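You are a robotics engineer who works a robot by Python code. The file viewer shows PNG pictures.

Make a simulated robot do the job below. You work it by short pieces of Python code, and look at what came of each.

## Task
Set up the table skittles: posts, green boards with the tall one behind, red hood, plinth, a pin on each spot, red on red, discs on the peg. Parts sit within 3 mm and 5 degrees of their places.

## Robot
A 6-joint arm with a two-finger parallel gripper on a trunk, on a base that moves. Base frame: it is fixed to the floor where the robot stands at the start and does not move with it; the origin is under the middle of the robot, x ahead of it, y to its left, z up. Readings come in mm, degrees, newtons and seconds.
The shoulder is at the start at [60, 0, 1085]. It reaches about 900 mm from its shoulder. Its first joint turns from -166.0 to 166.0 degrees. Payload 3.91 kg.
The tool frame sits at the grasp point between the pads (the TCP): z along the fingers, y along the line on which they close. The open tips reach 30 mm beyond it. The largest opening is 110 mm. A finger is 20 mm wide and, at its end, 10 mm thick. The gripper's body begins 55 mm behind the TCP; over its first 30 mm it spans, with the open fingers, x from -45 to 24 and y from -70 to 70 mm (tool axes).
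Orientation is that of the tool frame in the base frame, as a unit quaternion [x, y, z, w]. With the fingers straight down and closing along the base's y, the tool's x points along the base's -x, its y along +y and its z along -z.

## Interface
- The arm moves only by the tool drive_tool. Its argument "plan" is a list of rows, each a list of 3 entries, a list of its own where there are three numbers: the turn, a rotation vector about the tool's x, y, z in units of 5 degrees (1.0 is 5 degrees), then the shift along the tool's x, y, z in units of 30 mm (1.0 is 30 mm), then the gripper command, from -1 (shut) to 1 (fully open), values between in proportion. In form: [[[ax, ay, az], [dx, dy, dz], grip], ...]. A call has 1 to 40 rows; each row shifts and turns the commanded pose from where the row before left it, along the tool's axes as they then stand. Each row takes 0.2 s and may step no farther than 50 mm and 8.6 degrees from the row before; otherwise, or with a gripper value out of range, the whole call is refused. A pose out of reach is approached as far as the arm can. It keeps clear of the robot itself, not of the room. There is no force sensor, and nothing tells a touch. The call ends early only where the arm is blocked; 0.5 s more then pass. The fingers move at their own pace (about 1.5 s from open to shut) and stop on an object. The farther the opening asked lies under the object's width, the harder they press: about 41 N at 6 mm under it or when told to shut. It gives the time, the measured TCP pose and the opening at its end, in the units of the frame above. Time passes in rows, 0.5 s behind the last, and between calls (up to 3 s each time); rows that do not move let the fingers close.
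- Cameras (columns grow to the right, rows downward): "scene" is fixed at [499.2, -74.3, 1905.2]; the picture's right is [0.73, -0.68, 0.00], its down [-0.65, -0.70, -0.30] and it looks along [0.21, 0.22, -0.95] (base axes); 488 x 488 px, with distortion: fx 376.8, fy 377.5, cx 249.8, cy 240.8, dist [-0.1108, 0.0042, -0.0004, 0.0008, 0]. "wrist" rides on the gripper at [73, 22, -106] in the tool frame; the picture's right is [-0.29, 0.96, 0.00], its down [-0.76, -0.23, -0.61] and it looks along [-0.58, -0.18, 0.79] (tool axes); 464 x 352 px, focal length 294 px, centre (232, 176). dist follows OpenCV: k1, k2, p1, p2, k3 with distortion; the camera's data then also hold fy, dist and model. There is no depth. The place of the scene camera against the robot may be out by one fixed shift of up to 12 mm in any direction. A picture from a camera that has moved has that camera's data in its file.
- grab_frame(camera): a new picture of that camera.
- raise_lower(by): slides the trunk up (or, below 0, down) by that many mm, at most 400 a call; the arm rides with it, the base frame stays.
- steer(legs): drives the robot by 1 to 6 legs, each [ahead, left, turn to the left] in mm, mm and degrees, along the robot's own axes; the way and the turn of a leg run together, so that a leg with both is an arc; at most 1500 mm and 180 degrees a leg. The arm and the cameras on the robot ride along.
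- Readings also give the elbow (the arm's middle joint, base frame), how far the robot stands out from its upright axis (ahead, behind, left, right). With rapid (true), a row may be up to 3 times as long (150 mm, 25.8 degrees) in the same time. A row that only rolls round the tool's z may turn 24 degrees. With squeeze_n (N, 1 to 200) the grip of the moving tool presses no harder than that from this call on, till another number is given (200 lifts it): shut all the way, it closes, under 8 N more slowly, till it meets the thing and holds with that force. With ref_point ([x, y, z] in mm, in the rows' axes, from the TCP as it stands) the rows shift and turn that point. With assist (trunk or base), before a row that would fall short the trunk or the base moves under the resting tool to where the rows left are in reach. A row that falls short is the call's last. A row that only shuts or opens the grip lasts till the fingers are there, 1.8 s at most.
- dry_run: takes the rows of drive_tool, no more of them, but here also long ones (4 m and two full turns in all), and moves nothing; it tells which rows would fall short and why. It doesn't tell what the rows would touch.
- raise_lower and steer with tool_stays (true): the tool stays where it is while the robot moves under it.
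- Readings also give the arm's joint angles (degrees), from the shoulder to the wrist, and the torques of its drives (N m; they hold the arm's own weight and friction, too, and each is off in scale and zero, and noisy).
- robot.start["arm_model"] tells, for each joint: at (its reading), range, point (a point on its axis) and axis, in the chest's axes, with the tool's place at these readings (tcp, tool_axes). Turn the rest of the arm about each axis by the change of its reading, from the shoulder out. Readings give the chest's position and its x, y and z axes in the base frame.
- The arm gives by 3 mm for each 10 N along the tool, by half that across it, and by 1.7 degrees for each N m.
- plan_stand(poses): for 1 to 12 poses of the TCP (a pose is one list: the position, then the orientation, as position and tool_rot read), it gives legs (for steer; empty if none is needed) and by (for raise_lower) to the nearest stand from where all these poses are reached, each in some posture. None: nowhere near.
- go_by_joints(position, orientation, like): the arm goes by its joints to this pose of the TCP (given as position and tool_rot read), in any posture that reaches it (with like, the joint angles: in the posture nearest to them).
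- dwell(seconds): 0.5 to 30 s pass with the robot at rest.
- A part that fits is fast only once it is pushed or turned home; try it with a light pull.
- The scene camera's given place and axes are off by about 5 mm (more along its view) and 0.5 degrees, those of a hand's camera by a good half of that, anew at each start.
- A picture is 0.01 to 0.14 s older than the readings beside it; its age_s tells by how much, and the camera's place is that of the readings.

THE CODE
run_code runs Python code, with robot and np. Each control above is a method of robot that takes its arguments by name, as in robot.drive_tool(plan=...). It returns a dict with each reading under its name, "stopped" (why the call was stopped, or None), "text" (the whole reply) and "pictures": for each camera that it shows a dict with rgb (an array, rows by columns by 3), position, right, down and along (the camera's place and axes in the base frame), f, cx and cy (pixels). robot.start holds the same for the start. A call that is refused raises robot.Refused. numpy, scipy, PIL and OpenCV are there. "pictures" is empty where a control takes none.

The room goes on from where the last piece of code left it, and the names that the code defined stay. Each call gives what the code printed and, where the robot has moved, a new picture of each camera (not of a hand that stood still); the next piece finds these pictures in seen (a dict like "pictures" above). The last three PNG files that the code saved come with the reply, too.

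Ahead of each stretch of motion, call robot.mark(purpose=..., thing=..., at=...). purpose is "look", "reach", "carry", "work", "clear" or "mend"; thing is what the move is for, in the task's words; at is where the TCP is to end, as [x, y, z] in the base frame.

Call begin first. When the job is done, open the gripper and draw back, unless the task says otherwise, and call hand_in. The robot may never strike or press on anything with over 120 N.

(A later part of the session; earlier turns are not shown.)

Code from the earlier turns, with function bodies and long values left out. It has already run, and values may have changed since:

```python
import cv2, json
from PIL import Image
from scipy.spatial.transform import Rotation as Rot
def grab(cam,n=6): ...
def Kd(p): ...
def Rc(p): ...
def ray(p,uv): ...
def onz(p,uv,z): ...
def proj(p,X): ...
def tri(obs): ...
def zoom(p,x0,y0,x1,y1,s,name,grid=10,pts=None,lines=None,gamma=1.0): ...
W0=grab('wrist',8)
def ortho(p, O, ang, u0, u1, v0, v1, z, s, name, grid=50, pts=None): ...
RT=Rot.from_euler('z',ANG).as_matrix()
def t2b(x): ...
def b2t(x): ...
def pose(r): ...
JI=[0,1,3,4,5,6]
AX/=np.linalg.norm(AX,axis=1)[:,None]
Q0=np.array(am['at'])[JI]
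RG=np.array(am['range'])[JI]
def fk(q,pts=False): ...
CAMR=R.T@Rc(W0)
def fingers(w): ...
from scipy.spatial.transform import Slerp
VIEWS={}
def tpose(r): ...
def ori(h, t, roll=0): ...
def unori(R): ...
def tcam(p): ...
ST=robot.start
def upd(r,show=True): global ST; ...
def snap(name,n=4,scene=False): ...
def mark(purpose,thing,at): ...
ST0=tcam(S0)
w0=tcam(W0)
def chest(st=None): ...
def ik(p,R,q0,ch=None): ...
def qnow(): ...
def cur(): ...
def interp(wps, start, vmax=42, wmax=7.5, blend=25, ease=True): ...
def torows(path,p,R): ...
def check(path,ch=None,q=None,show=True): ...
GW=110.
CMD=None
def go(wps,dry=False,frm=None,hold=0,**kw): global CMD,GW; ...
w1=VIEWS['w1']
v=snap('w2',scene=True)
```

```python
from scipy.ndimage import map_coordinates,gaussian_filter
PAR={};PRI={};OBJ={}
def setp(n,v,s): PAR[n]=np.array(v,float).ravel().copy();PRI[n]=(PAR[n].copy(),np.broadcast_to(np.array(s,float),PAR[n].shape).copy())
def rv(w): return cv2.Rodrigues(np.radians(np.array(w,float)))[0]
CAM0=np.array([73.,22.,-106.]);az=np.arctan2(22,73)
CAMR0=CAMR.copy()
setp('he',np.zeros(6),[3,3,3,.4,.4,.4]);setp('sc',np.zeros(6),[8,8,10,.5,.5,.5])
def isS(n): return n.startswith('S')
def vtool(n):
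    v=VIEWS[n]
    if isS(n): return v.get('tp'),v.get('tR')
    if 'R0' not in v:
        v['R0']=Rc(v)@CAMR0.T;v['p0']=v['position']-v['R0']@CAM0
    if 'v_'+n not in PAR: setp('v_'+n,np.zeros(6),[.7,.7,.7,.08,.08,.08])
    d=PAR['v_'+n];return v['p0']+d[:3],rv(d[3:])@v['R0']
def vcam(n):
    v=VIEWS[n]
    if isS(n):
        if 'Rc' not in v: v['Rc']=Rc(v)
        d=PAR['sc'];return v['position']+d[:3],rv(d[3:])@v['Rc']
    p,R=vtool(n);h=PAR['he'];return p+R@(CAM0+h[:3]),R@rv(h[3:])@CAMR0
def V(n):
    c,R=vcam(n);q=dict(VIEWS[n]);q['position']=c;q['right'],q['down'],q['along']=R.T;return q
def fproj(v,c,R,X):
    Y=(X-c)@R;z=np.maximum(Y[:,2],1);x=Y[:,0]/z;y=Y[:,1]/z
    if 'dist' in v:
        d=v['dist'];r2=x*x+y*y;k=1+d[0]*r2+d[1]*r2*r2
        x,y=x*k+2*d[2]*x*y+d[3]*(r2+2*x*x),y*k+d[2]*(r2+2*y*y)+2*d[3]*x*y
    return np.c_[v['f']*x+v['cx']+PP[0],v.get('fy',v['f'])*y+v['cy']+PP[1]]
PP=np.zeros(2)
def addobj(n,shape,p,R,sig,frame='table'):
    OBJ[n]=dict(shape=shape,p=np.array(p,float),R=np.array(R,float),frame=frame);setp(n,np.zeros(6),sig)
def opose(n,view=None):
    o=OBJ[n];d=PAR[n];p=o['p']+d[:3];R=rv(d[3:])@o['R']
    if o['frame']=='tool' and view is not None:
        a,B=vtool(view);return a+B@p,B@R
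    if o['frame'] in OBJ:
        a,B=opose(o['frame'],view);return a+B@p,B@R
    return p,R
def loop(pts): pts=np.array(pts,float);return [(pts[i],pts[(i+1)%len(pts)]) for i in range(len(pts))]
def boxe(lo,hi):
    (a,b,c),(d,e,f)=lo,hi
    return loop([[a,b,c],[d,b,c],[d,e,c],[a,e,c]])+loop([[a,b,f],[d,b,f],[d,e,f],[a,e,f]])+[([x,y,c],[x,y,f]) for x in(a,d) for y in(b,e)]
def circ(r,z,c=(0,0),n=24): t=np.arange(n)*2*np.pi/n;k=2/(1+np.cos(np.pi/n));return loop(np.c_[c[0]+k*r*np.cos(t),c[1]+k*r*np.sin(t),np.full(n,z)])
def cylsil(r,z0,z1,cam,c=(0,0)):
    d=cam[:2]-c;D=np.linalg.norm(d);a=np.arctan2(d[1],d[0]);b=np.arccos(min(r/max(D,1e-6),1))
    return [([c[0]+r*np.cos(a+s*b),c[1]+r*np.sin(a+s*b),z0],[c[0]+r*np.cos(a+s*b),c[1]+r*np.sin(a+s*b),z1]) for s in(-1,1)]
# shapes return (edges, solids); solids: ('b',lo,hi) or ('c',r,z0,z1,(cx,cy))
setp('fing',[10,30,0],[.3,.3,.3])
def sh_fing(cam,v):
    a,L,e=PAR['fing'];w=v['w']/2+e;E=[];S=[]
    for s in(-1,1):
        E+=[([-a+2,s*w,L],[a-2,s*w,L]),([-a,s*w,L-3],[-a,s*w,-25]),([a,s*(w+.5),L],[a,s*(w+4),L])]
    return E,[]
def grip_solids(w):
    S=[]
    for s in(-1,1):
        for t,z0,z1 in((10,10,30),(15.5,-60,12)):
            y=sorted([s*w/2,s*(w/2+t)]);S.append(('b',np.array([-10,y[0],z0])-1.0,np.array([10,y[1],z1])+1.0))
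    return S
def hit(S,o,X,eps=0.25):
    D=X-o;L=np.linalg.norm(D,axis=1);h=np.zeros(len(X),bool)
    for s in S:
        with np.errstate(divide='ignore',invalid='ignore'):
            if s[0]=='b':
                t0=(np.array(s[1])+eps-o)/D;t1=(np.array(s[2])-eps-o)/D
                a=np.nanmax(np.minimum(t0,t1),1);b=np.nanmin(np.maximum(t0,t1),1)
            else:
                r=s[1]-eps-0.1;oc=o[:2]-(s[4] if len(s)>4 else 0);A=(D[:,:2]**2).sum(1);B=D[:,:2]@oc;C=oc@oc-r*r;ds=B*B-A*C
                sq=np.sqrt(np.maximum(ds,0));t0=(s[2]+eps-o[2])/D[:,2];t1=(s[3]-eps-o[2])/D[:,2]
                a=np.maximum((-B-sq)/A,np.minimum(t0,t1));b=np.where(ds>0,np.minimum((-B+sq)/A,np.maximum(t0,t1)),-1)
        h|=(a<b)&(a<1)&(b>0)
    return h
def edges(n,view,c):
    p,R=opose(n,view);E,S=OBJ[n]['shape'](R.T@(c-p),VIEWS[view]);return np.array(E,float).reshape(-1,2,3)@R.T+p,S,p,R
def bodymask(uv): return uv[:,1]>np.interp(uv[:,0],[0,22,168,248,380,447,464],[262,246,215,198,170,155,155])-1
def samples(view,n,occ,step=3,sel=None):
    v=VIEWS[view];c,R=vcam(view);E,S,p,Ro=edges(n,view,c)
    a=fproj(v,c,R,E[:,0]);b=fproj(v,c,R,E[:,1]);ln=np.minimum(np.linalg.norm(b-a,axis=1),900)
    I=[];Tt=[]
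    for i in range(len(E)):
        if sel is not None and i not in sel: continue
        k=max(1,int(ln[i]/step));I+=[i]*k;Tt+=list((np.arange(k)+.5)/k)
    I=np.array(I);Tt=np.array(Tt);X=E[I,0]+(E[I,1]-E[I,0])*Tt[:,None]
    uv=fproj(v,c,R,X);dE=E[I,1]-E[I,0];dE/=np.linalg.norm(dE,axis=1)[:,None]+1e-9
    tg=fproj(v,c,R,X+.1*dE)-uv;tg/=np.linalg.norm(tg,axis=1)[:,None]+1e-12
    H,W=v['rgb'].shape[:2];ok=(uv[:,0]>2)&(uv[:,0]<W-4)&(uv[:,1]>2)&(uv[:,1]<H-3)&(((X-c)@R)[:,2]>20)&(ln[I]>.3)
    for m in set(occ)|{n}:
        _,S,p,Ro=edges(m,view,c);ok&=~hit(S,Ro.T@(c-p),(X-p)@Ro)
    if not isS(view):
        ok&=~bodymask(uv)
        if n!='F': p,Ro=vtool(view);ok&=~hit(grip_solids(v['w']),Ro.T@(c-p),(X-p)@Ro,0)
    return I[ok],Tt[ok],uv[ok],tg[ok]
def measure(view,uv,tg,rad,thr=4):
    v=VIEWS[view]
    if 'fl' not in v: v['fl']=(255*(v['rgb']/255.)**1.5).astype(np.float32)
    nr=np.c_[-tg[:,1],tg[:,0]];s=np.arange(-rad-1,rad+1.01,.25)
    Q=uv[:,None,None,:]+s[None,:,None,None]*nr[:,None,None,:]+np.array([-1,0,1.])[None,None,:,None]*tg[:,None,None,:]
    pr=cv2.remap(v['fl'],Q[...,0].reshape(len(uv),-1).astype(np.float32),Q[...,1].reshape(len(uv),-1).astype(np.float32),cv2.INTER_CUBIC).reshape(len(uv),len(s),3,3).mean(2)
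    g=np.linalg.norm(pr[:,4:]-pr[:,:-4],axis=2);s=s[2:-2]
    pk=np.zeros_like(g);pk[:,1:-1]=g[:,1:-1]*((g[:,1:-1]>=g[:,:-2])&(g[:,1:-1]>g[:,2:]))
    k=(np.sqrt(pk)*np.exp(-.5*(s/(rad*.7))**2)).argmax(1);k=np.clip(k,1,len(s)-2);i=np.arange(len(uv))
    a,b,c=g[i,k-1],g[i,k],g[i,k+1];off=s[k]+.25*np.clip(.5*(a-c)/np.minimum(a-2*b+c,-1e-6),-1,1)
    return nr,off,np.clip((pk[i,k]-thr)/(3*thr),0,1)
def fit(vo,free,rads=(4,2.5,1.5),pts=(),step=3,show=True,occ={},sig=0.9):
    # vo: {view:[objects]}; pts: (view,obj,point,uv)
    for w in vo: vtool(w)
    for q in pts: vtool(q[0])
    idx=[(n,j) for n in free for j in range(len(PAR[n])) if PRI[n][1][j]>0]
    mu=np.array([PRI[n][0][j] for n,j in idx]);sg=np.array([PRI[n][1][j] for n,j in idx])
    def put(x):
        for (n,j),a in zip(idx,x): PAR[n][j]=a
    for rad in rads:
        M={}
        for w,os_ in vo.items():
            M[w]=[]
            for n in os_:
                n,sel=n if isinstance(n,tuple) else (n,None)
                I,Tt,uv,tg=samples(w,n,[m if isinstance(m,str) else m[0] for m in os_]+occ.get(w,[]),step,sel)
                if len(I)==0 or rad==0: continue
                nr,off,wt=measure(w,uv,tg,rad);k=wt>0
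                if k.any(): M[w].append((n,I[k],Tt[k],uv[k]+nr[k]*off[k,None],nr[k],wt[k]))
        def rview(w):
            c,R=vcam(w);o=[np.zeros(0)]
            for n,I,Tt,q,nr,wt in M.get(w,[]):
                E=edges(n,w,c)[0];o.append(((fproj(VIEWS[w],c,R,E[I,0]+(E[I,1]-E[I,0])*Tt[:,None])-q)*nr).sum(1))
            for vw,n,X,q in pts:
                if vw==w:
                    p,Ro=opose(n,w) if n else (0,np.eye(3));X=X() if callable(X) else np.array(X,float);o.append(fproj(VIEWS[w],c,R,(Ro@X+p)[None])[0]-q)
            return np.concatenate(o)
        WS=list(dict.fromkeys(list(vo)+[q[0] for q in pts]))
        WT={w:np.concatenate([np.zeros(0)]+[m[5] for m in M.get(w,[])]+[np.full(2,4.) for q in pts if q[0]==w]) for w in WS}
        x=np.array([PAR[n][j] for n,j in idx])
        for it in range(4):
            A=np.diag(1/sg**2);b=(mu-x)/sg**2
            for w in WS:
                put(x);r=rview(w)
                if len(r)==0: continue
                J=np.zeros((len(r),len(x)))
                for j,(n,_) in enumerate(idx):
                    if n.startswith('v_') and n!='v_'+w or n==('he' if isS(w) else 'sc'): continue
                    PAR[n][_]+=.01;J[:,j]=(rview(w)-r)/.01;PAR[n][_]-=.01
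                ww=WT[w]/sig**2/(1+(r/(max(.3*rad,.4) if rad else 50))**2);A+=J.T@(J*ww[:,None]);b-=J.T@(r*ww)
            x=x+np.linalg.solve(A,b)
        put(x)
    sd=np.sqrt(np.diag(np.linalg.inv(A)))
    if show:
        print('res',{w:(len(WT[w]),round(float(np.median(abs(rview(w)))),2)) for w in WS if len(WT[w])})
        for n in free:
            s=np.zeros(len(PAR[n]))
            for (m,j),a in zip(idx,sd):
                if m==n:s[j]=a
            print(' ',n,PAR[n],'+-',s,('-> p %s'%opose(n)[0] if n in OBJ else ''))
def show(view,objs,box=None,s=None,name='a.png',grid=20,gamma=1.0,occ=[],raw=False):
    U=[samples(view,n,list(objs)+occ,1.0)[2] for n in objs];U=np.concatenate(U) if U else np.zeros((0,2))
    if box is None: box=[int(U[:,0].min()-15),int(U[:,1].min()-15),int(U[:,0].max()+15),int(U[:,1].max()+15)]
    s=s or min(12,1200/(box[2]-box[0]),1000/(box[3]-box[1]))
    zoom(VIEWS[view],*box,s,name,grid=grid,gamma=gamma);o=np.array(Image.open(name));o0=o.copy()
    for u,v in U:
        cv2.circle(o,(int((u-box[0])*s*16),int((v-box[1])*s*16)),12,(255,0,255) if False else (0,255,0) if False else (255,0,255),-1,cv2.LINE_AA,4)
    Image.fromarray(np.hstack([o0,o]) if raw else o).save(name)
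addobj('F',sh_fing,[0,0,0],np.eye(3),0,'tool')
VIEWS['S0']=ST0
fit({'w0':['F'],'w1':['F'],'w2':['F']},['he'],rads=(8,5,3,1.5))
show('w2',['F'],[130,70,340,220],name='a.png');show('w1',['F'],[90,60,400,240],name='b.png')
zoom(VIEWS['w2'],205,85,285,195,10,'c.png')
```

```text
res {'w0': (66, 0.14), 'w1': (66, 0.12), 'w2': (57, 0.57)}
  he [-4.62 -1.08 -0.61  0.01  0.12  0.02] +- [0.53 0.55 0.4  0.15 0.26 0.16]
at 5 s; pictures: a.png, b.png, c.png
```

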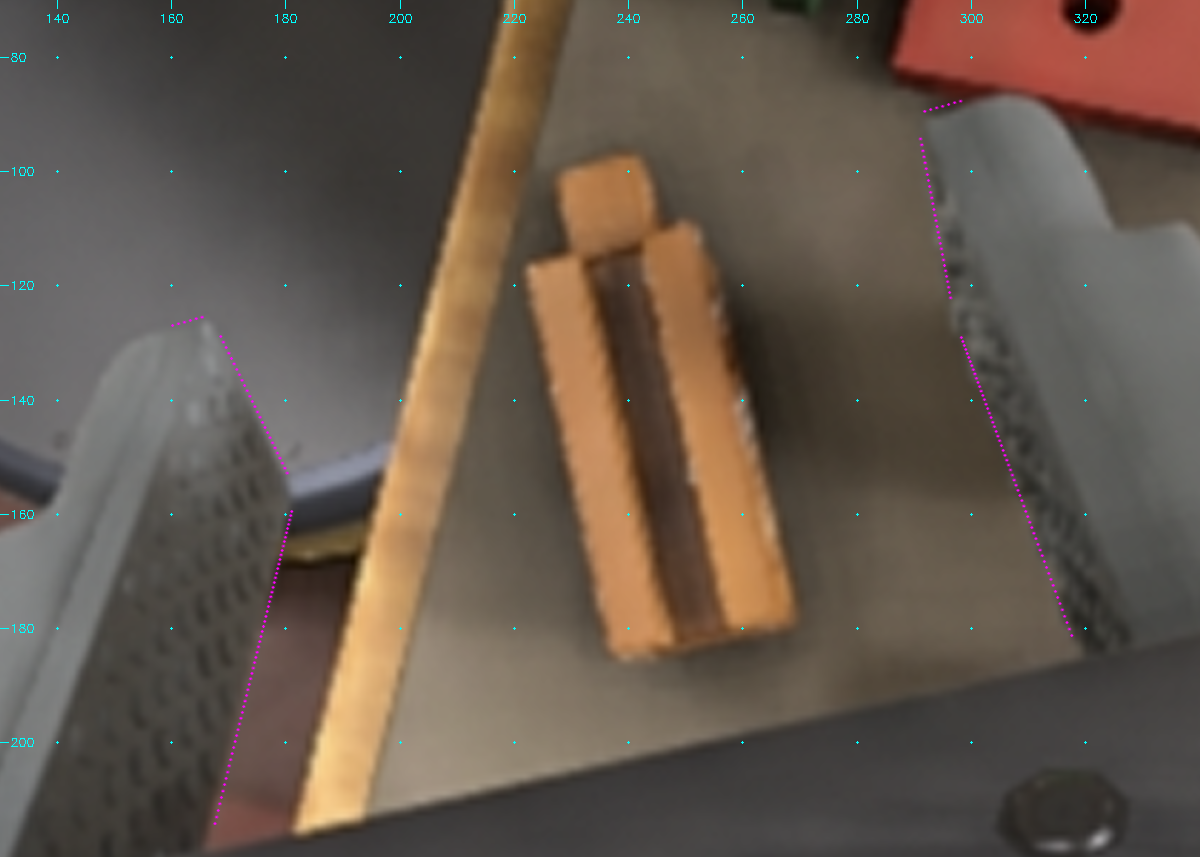

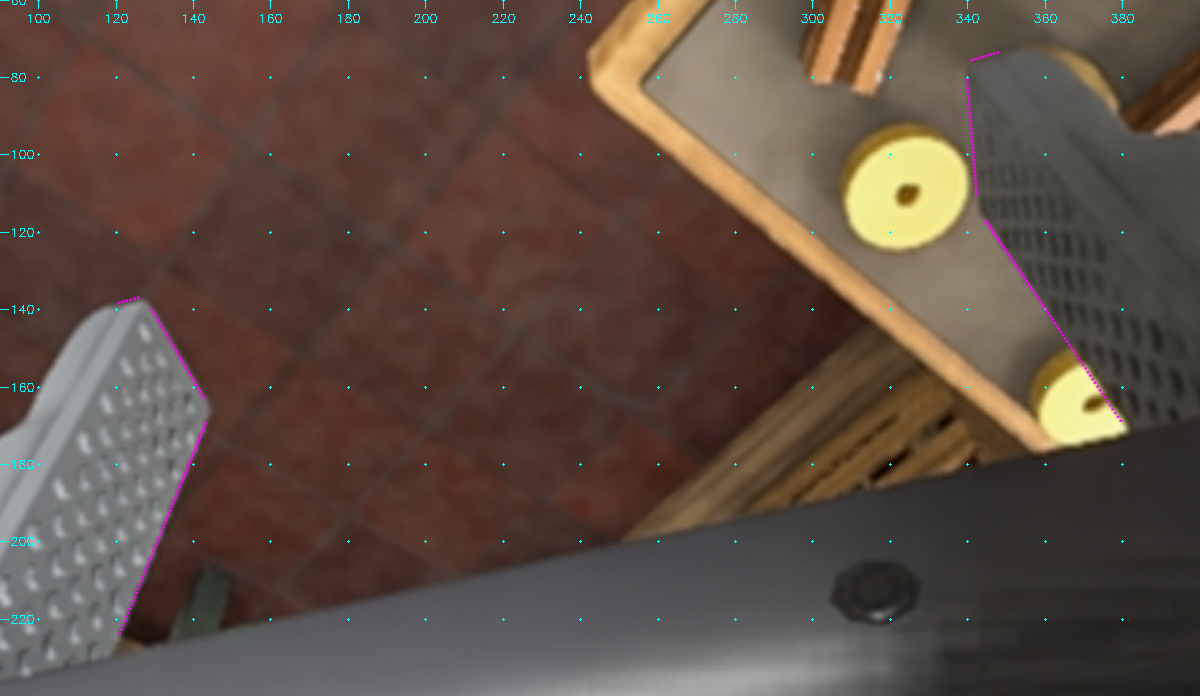

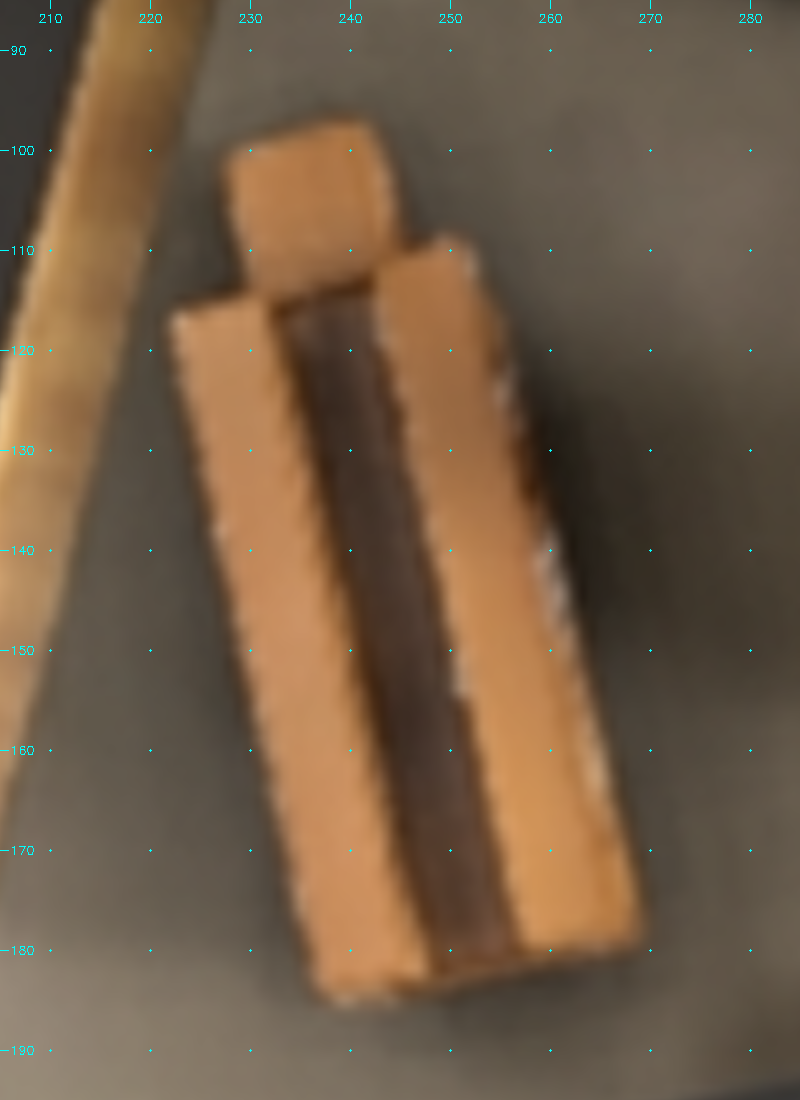

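```python
def post_shape(dn,pin=False):
    def sh(cam,v):
        a,g,c,L,t,l=PAR[dn][:6];E=[];S=[('b',[-c,-c,0],[c,c,L]),('b',[-t,-t,-l],[t,t,0])]
        ol=[]
        for k in range(4):
            Q=np.linalg.matrix_power(np.array([[0,-1],[1,0]]),k)
            ol+=[Q@x for x in np.array([[a,g],[a,a],[g,a],[g,c],[-g,c]])]
            A=np.array([Q@[g,g],Q@[a,a]]);S.append(('b',[*A.min(0),0],[*A.max(0),L]))
        ol=np.array(ol)
        E+=loop(np.c_[ol,np.zeros(20)])+loop(np.c_[ol,np.full(20,L)])+[([x,y,0],[x,y,L]) for i,(x,y) in enumerate(ol) if i%5<3]
        b=boxe([-t,-t,-l],[t,t,0]);E+=b[:4]+b[8:]
        if pin:
            r,h=PAR[dn][6:8];E+=circ(r,L+h,n=12)+cylsil(r,L,L+h,cam);S.append(('c',r,L,L+h))
        return E,S
    return sh
setp('dS',[12.5,4.5,7,60,7,15],[1,1,1,4,1,2]);setp('dT',[13,4.5,7,145,10,15,4,16],[1,1,1,6,1,2,1,3])
def lying(h): # post axis z toward heading h, its x up
    a=np.array([np.cos(np.radians(h)),np.sin(np.radians(h)),0]);x=np.array([0,0,1.]);return np.c_[x,np.cross(a,x),a]
addobj('D',post_shape('dS'),[-20,391,797],lying(117),[8,8,10,0,0,5])
setp('L1',[-81,335,797],20);setp('L2',[2,500,785],20);setp('L3',[0,0,785],20);setp('L4',[-110,461,800],20);setp('L5',[-90,61,797],20);setp('L6',[-25,50,867],20);setp('L7',[-147,37,866],20)
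LM=lambda n:(lambda:PAR[n])
def dc(x,y,z): return lambda:np.array([x*PAR['dS'][0],y*PAR['dS'][0],z*PAR['dS'][3]])
PTS=[('w1',None,LM('L1'),(380,32.3)),('S0',None,LM('L1'),(304.6,319.6)),('w2',None,LM('L1'),(320.8,70.5)),
('w1',None,LM('L2'),(255.5,82)),('w0',None,LM('L2'),(177,209.5)),('S0',None,LM('L2'),(354.5,361)),
('S0',None,LM('L3'),(185.8,323)),('w0',None,LM('L3'),(374.5,2.5)),
('w1',None,LM('L4'),(324.3,110)),('S0',None,LM('L4'),(348.3,319.2)),
('S0',None,LM('L5'),(212.4,296.5)),('w0',None,LM('L5'),(381,81)),('S0',None,LM('L6'),(200.5,314)),('w0',None,LM('L6'),(381.7,62.5)),('S0',None,LM('L7'),(206.6,271.5)),('w0',None,LM('L7'),(439,109.5))]
DP=[('w1','D',dc(1,-1,0),(313.2,36.2)),('w1','D',dc(1,1,0),(331.8,40)),('w1','D',dc(1,1,1),(315.5,84.5)),('w1','D',dc(1,-1,1),(299.3,80.8)),
('w2','D',dc(1,-1,0),(222,116.3)),('w2','D',dc(1,1,0),(251.5,108.5)),('w2','D',dc(1,1,1),(267.5,179.5)),('w2','D',dc(1,-1,1),(236.5,185.7))]
FR=['sc','v_w0','v_w1','v_w2','D','dS']+['L%d'%i for i in range(1,8)]
fit({},FR,rads=(0,0),pts=PTS+DP,show=False)
fit({'w0':['F','D'],'w1':['F','D'],'w2':['F','D'],'S0':['D']},FR+['he'],rads=(2,1.5,1.2),pts=PTS)
show('w2',['D'],name='a.png');show('w1',['D'],name='b.png')
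```

```text
res {'w0': (113, 0.21), 'w1': (201, 0.33), 'w2': (293, 0.6), 'S0': (96, 0.36)}
  sc [ 2.34  1.71 -5.68 -0.   -0.15 -0.39] +- [5.97 5.76 3.35 0.3  0.33 0.32] 
  v_w0 [-0.17 -0.21 -0.09 -0.01  0.    0.02] +- [0.63 0.65 0.67 0.08 0.08 0.08] 
  v_w1 [-0.1  -0.11  0.02 -0.    0.01  0.01] +- [0.59 0.58 0.67 0.07 0.07 0.08] 
  v_w2 [ 0.15  0.3  -0.3   0.01 -0.01 -0.  ] +- [0.63 0.62 0.67 0.08 0.08 0.08] 
  D [ 5.82 -1.59 48.6   0.    0.    0.2 ] +- [0.85 1.01 1.59 0.   0.   0.27] -> p [-14.18 389.41 845.6 ]
  dS [-10.52   3.23   7.47  60.09   6.36  15.28] +- [0.12 0.17 0.74 0.82 0.32 0.72] 
  L1 [-71.81 337.33 822.84] +- [0.89 1.3  2.18] 
  L2 [  5.75 498.4  798.29] +- [1.38 1.4  3.16] 
  L3 [  4.64   6.81 797.45] +- [3.   1.9  7.46] 
  L4 [-99.16 457.76 825.68] +- [2.09 1.37 4.3 ] 
  L5 [-84.67  64.69 813.47] +- [3.02 1.41 5.15] 
  L6 [-22.45  53.91 882.55] +- [2.7  1.24 4.8 ] 
  L7 [-140.04   41.    878.91] +- [3.22 1.39 3.94] 
  he [-4.31 -1.91 -0.68 -0.18  0.04 -0.22] +- [0.41 0.38 0.34 0.11 0.21 0.12]
at 5 s; pictures: a.png, b.png
```

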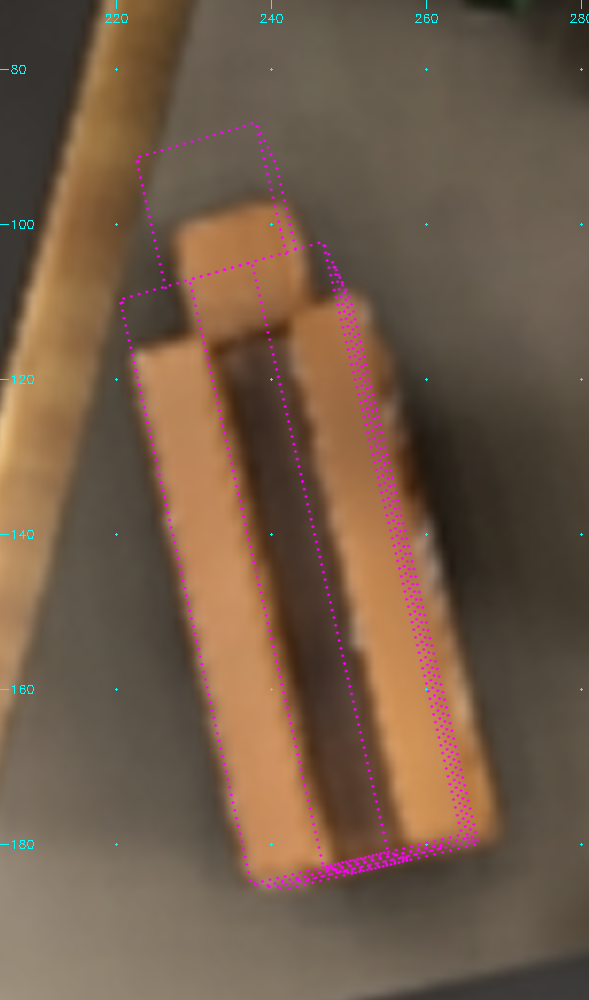

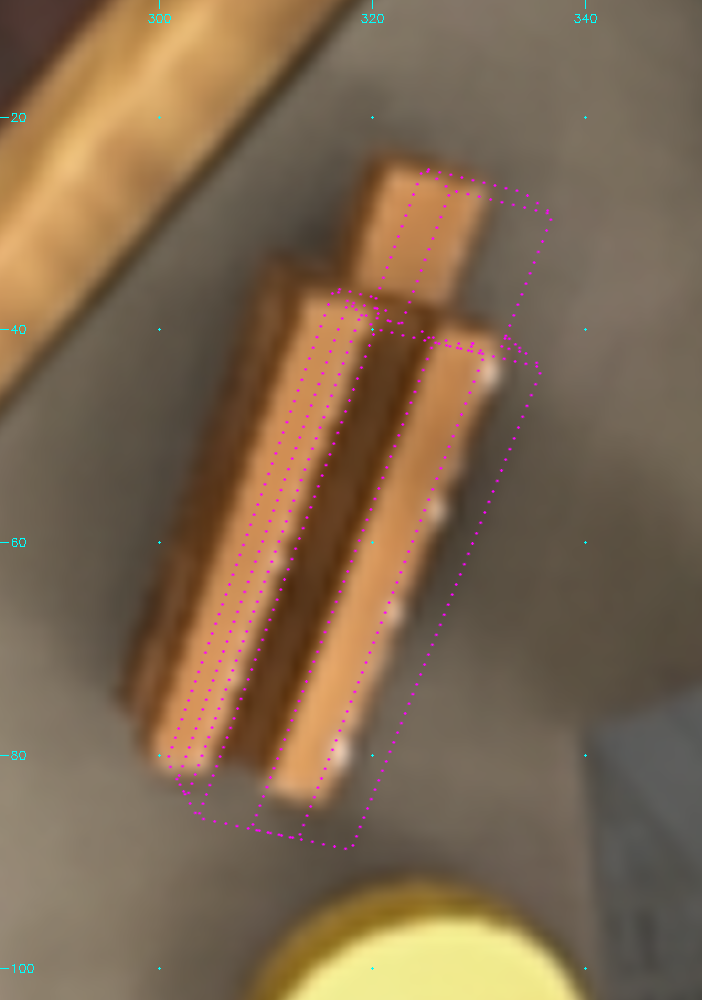

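```python
def reset(ns):
    for n in ns: PAR[n]=PRI[n][0].copy()
reset(FR);PAR['he'][:]=[-4.6,-1.1,-.6,0,.1,0]
DP=[('w1','D',dc(1,1,0),(313.2,36.2)),('w1','D',dc(1,-1,0),(331.8,40)),('w1','D',dc(1,-1,1),(315.5,84.5)),('w1','D',dc(1,1,1),(299.3,80.8)),
('w2','D',dc(1,1,0),(222,116.3)),('w2','D',dc(1,-1,0),(251.5,108.5)),('w2','D',dc(1,-1,1),(267.5,179.5)),('w2','D',dc(1,1,1),(236.5,185.7))]
fit({},FR,rads=(0,0),pts=PTS+DP,show=False)
fit({'w0':['F','D'],'w1':['F','D'],'w2':['F','D'],'S0':['D']},FR+['he'],rads=(2,1.5,1.2),pts=PTS)
show('w2',['D'],name='a.png');show('w1',['D'],name='b.png');show('Sw2',['D','F'],name='c.png')
```

```text
res {'w0': (132, 0.17), 'w1': (205, 0.11), 'w2': (268, 0.37), 'S0': (100, 0.11)}
  sc [  2.26   1.26 -13.45   0.03  -0.16  -0.26] +- [5.95 5.77 3.08 0.3  0.32 0.29] 
  v_w0 [ 0.37  0.18  0.14  0.03 -0.02 -0.02] +- [0.62 0.65 0.67 0.08 0.08 0.08] 
  v_w1 [ 0.11 -0.89  0.02 -0.07 -0.01  0.02] +- [0.59 0.56 0.67 0.07 0.07 0.08] 
  v_w2 [-0.61  0.68 -0.35  0.03  0.02 -0.  ] +- [0.62 0.6  0.66 0.08 0.08 0.08] 
  D [ 6.89 -1.36 24.25  0.    0.    0.11] +- [0.81 0.91 1.54 0.   0.   0.22] -> p [-13.11 389.64 821.25]
  dS [12.95  4.49  6.78 59.25  6.4  14.99] +- [0.1  0.11 0.72 0.49 0.22 0.45] 
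  L1 [-72.18 335.95 819.05] +- [0.87 1.23 1.99] 
  L2 [  9.57 496.91 800.34] +- [1.21 1.43 3.08] 
  L3 [  5.63   7.34 795.2 ] +- [2.81 1.84 7.12] 
  L4 [-99.2  457.29 821.38] +- [2.03 1.29 4.15] 
  L5 [-83.32  65.79 811.72] +- [2.84 1.37 4.92] 
  L6 [-21.48  54.81 881.09] +- [2.56 1.2  4.62] 
  L7 [-138.09   42.45  878.27] +- [3.02 1.34 3.77] 
  he [-4.97 -1.3  -1.   -0.06  0.31 -0.01] +- [0.39 0.37 0.33 0.11 0.2  0.12]
at 5 s; pictures: a.png, b.png, c.png
```

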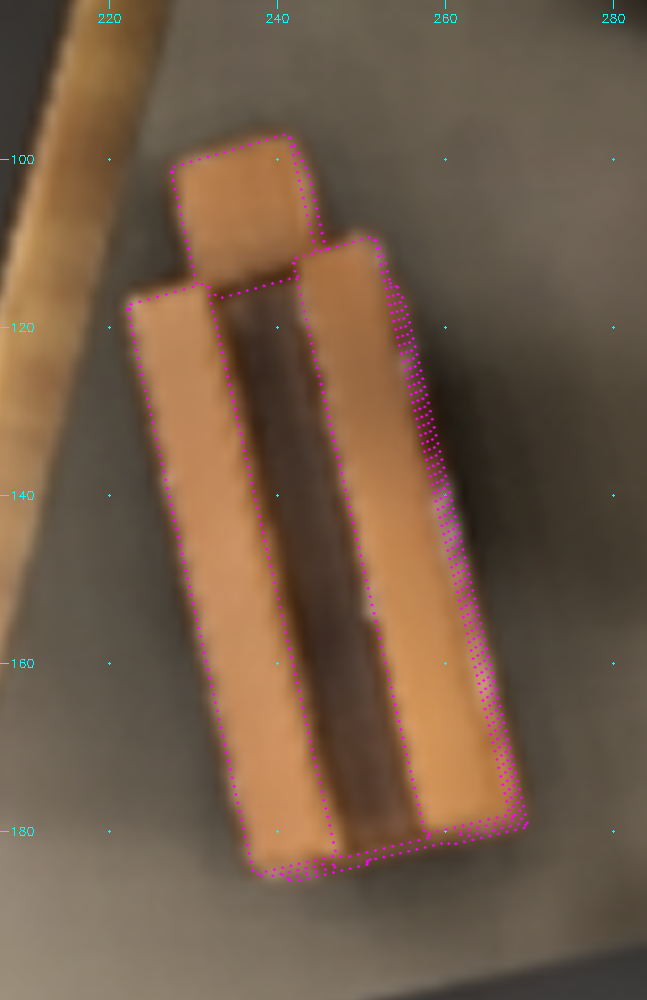

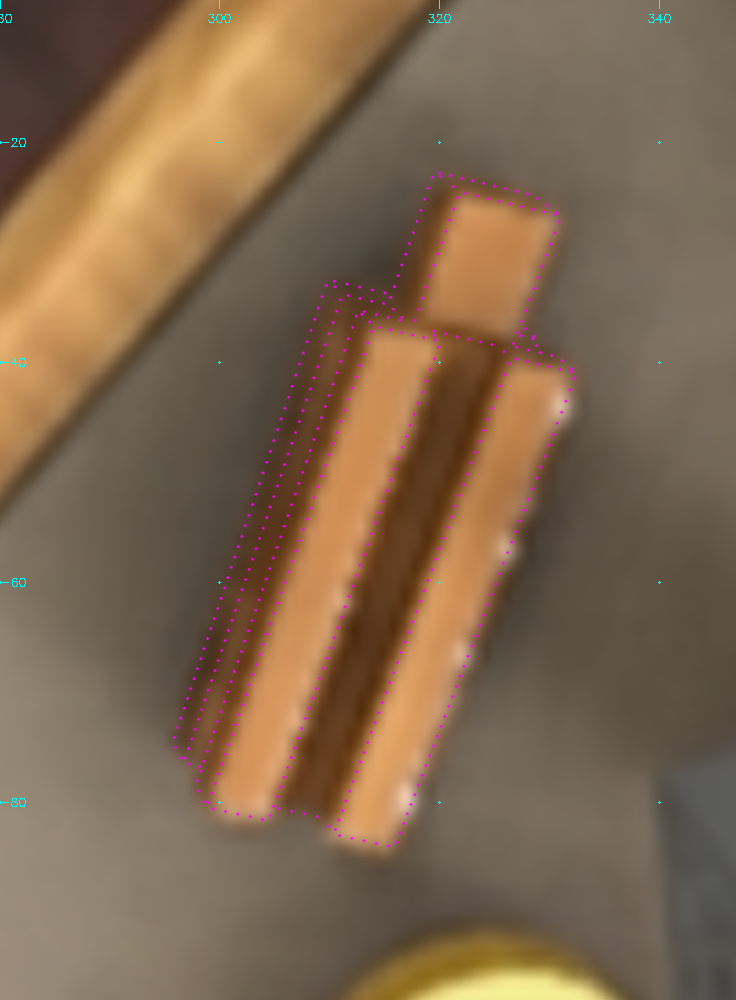

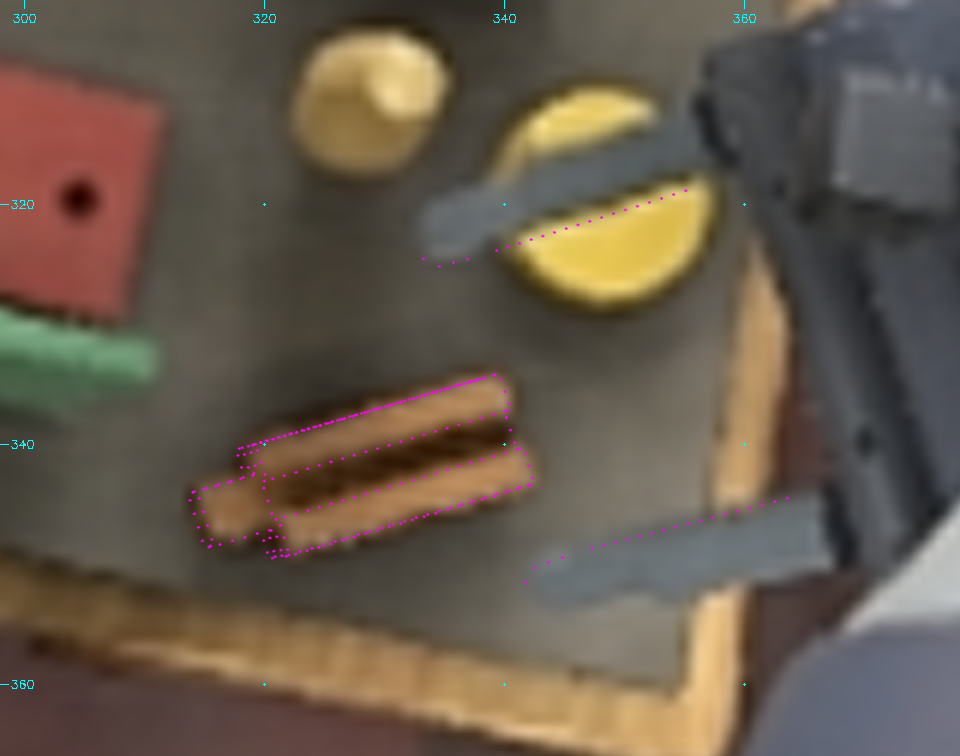

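```python
def pgrasp(n,along,up=17,al=45):
    p,R=opose(n);h=np.degrees(np.arctan2(R[1,2],R[0,2]));return p+R[:,2]*along+[0,0,up],ori(h,-al)
g,Rg=pgrasp('D',46);print(g)
go([(g+[0,0,45],Rg,60)])
v=snap('w3',scene=True);print(v['tR'].T@(v['position']-v['tp']))
FR+=['v_w3']
fit({'w3':['D']},['v_w3','D'],rads=(8,5,3),show=True)
fit({'w0':['F','D'],'w1':['F','D'],'w2':['F','D'],'w3':['F','D'],'S0':['D'],'Sw2':['F'],'Sw3':['F']},FR+['he'],rads=(4,2,1.5,1.2),pts=PTS)
show('w3',['D','F'],name='a.png');zoom(v,0,0,464,260,3,'b.png',grid=20)
```

```text
[-34.07 430.58 838.25]
rows 3 ik err 0.00 margin [159.  53.  64. 148.  20. 152.] max step [0. 4. 0. 0. 2. 1.] end [ 5. 65. 66. 16. 92. 18.]
t 6.5 stop None | p [-35.02 432.47 883.9 ] ori [117.04 -45.07  -0.12] w 60.5 | q [5.4, 64.8, 0.0, 64.9, 16.1, 92.8, 17.5] | base [373.5  174.59] 145.6 sh z 1084.8
   meas-cmd [-0.94  1.89  0.65] [-0.03 -0.11  0.02]
[  71.47   20.41 -105.68]
res {'w3': (300, 0.46)}
  v_w3 [-0.06 -0.   -0.13 -0.02  0.05 -0.  ] +- [0.7  0.7  0.7  0.08 0.08 0.08] 
  D [ 7.61  0.22 26.04  0.    0.    0.15] +- [0.71 0.71 0.83 0.   0.   0.14] -> p [-12.39 391.22 823.04]
res {'w0': (128, 0.23), 'w1': (209, 0.13), 'w2': (271, 0.37), 'w3': (352, 0.35), 'S0': (100, 0.1), 'Sw2': (14, 0.31), 'Sw3': (14, 0.22)}
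  sc [  3.79   1.23 -13.46   0.05  -0.12  -0.31] +- [5.16 5.47 2.93 0.29 0.28 0.28] 
  v_w0 [ 0.3   0.14  0.15  0.02 -0.02 -0.01] +- [0.61 0.64 0.67 0.07 0.08 0.08] 
  v_w1 [ 0.21 -0.81 -0.01 -0.06 -0.02  0.02] +- [0.57 0.54 0.67 0.07 0.07 0.08] 
  v_w2 [-0.03  1.15 -0.24  0.04  0.    0.  ] +- [0.44 0.45 0.6  0.08 0.08 0.08] 
  D [ 7.58 -0.88 24.92  0.    0.    0.07] +- [0.54 0.63 1.19 0.   0.   0.15] -> p [-12.42 390.12 821.92]
  dS [12.96  4.55  7.52 59.15  6.33 14.56] +- [0.08 0.07 0.49 0.38 0.14 0.32] 
  L1 [-71.41 336.63 819.46] +- [0.63 0.91 1.73] 
  L2 [ 10.28 497.54 799.88] +- [1.01 1.35 2.94] 
  L3 [  6.11   7.85 795.92] +- [2.73 1.64 6.98] 
  L4 [-98.37 457.76 821.64] +- [1.9  1.09 4.07] 
  L5 [-82.8   66.27 811.94] +- [2.75 1.14 4.82] 
  L6 [-20.89  55.22 881.72] +- [2.49 1.03 4.58] 
  L7 [-137.55   43.01  878.38] +- [2.93 1.14 3.7 ] 
  v_w3 [-0.55 -0.61 -0.12 -0.01  0.02 -0.01] +- [0.45 0.47 0.6  0.08 0.08 0.08] 
  he [-5.16 -0.96 -0.85  0.01  0.35  0.08] +- [0.32 0.28 0.29 0.09 0.15 0.1 ]
at 6 s; pictures: scene, wrist, a.png, b.png
```

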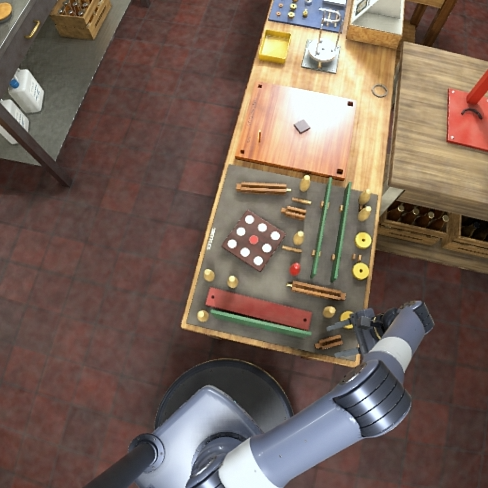

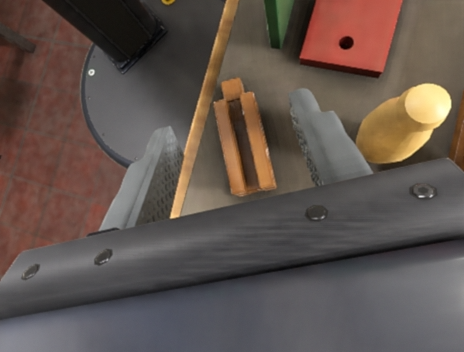

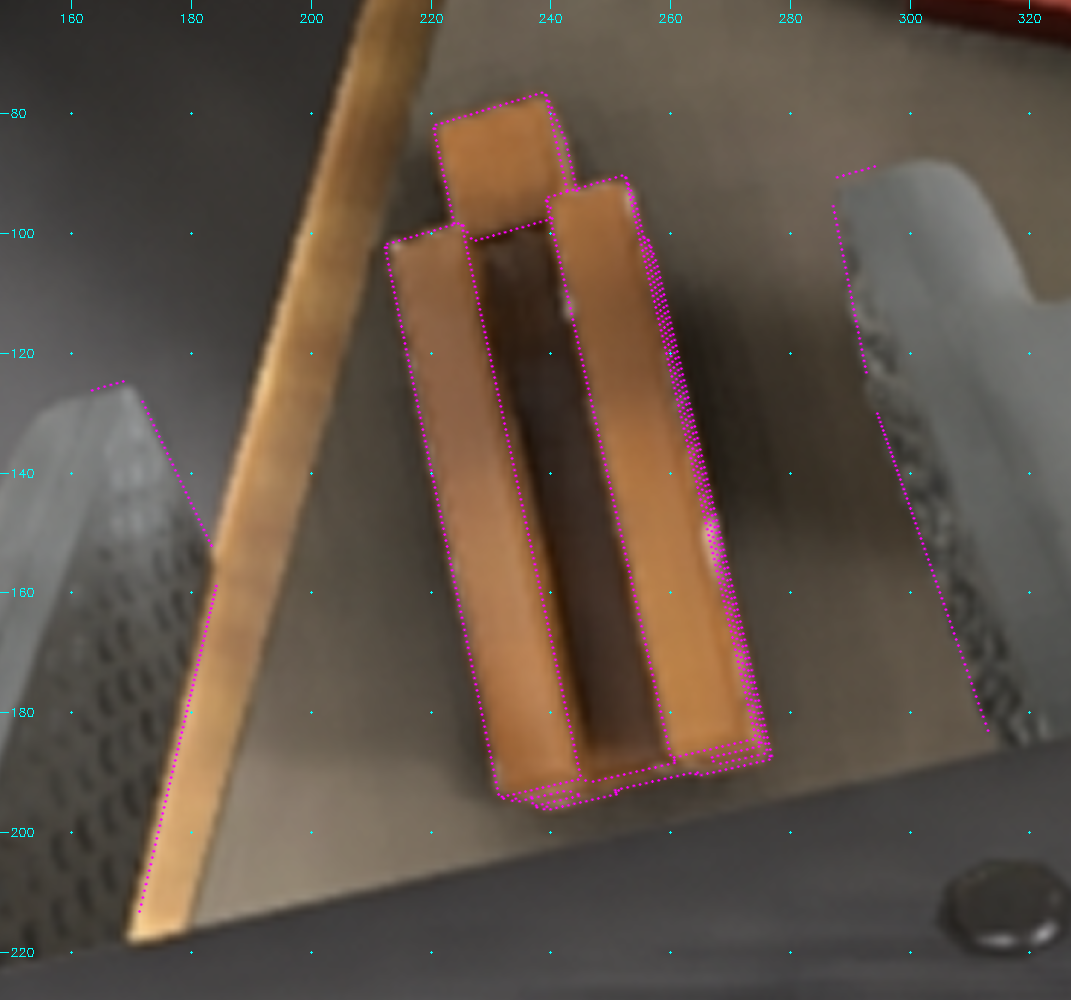

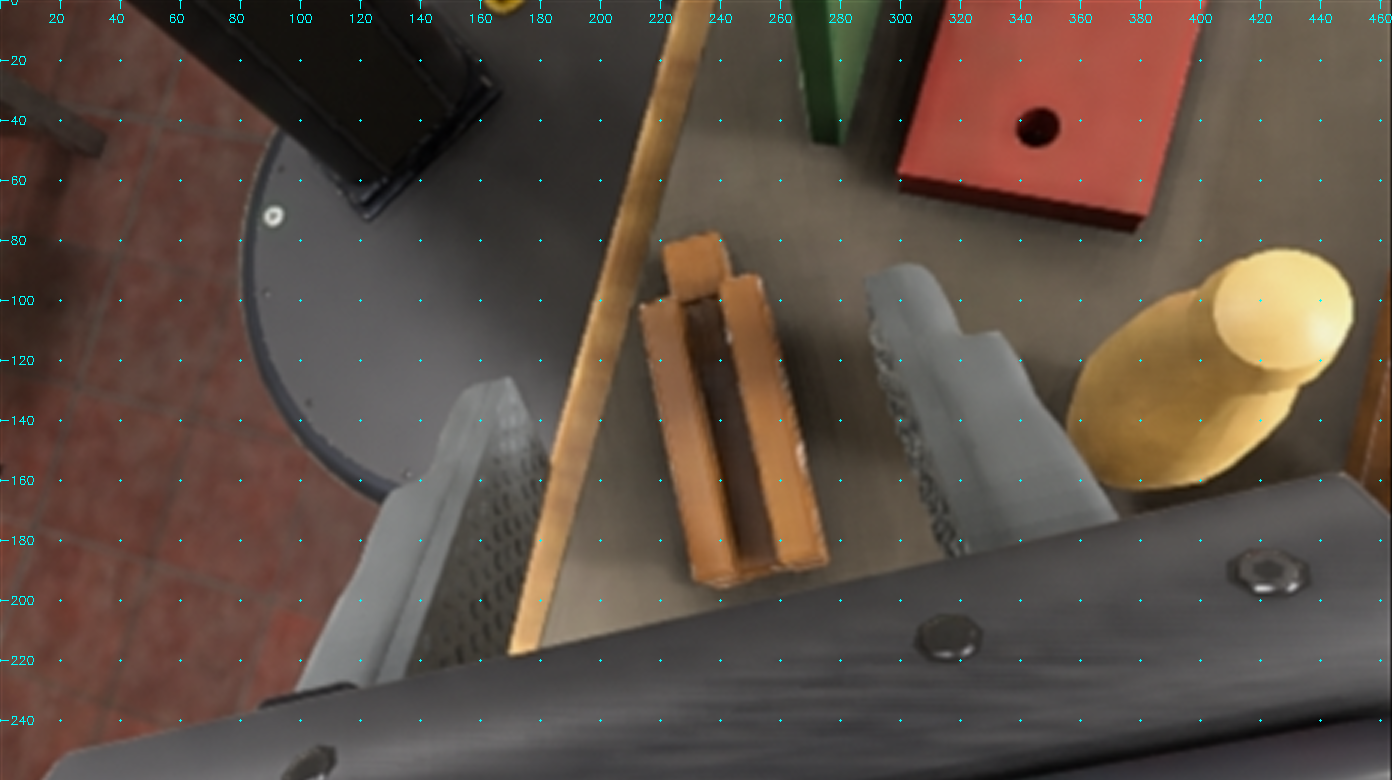

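```python
def rebase(n):
    global CMD
    a,B=vtool(n);o=CMD;CMD=(a.copy(),B.copy())
    if o is not None: print('rebase',a-o[0],np.degrees(Rot.from_matrix(B@o[1].T).as_rotvec()))
def run(path,**ex):
    global GW,CMD
    p,R=CMD;ok,Q=check(path,show=False);rows=torows(path,p,R)
    if not ok: check(path);raise Exception('path not ok')
    for i in range(0,len(rows),40):
        r=upd(robot.drive_tool(plan=rows[i:i+40],**ex))
        if r['stopped']: print(r['text']);CMD=cur();GW=path[-1][2];raise Exception('stopped')
    GW=path[-1][2];CMD=(path[-1][0].copy(),path[-1][1].copy())
    a,B=cur();print('   meas-cmd',a-CMD[0],np.degrees(Rot.from_matrix(B@CMD[1].T).as_rotvec()),'tq',r['joint torques']);return r
def mk(wps,prev=None,**kw):
    s=prev[-1] if prev else (CMD[0],CMD[1],GW);return (prev or [])+interp(wps,s,**kw)
def grip(path,w,wait=1): return path+[path[-1]]*wait+[(path[-1][0],path[-1][1],w)]
rebase('w3')
g,Rg=pgrasp('D',46,17.5)
run(grip(mk([(g,Rg,44,25)]),0))
v=snap('w4');print(v['tR'].T@(v['position']-v['tp']),vtool('w4')[0]-CMD[0])
show('w4',['D','F'],name='a.png',raw=True,s=4)
```

```text
rebase [-0.4   2.75 -0.76] [-0.06 -0.11  0.06]
t 8.1 stop None | p [-33.99 430.43 841.1 ] ori [117.2  -44.98  -0.02] w 25.2 | q [5.2, 69.5, 0.0, 64.3, 16.1, 88.7, 16.5] | base [373.5  174.59] 145.6 sh z 1084.8
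   meas-cmd [-0.64 -0.65  1.68] [ 0.02 -0.01  0.15] tq [-0.08, -22.3, 0.01, -2.86, 0.17, 0.6, -0.06]
[  72.53   21.91 -105.37] [-0.59 -0.59  0.88]
at 8 s; pictures: scene, wrist, a.png
```

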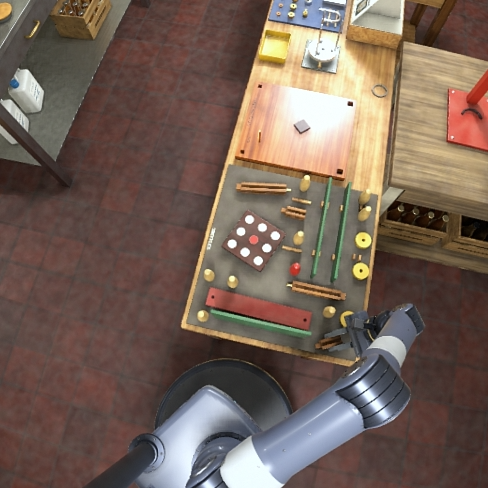

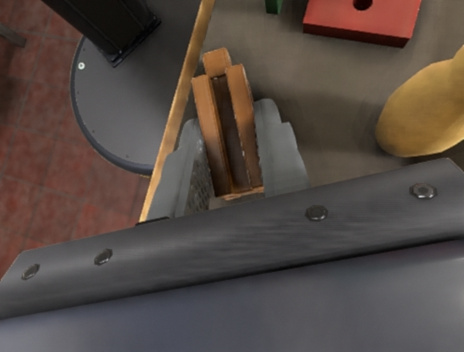

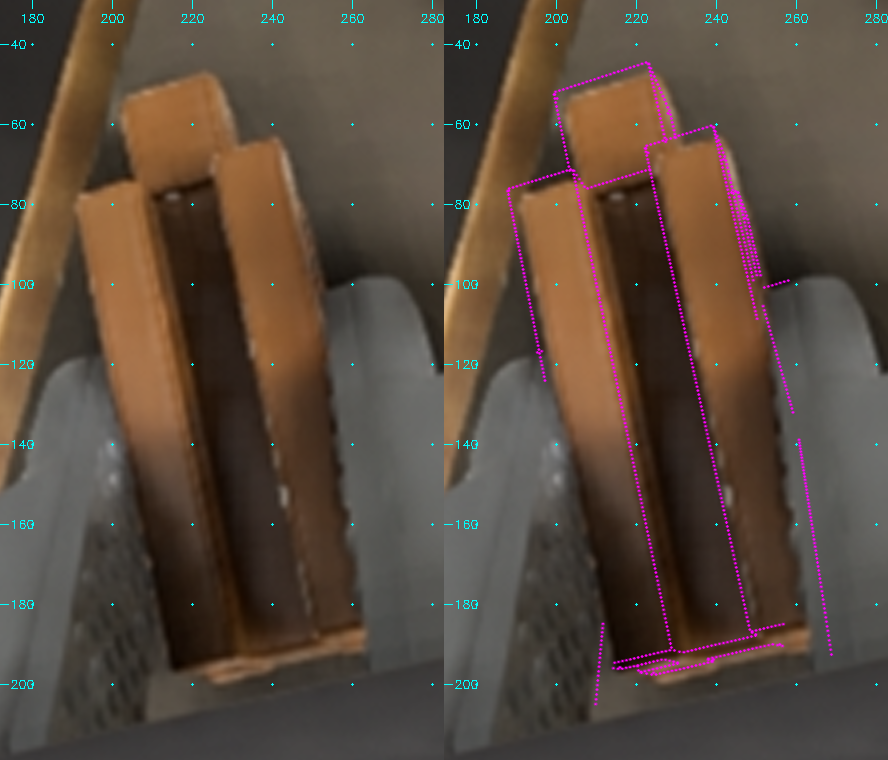

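```python
def inhand(n,src,view,sig=[2,.3,2,.4,1.5,.4]):
    a,B=vtool(view);p,R=opose(src);pl=B.T@(p-a);addobj(n,OBJ[src]['shape'],pl,B.T@R,sig,'tool')
inhand('hD','D','w4');print(opose('hD'))
OBJ['hD']['p'][1]=0
fit({'w4':['hD']},['hD'],rads=(5,3,1.5))
show('w4',['hD'],name='a.png',raw=True,s=4)
S=V('S0')
ortho(S,[0,0],0,-920,-500,-30,420,827,2.5,'b.png');ortho(S,[0,0],0,-560,40,-30,520,815,2,'c.png');
for n,a in [('h1',(242,151.3)),('h2',(259.5,85.7)),('h3',(349.8,103.3)),('h4',(339.3,171)),('boss',(301.7,125)),('peg',(259,142))]: print(n,onz(S,a,827))
for a in [(181,326),(251,72),(272,0)]: print(onz(S,a,807))
```

```text
(array([19.42, -0.66, 45.32]), array([[ 0.71,  0.  , -0.71],
       [-0.  , -1.  , -0.  ],
       [-0.71,  0.  , -0.71]]))
res {'w4': (216, 0.22)}
  hD [-1.26 -0.06  0.71 -0.36  1.63  0.25] +- [0.16 0.07 0.29 0.2  0.5  0.25] -> p [18.15 -0.06 46.03]
h1 [-554.93   49.26  827.  ]
h2 [-824.38   51.54  827.  ]
h3 [-820.52  369.28  827.  ]
h4 [-551.79  366.72  827.  ]
boss [-695.32  221.37  827.  ]
peg [-600.45   95.85  827.  ]
[ 18.07  -2.15 807.  ]
[-895.49    6.14  807.  ]
[-1281.51     9.9    807.  ]
at 8 s; pictures: a.png, b.png, c.png
```

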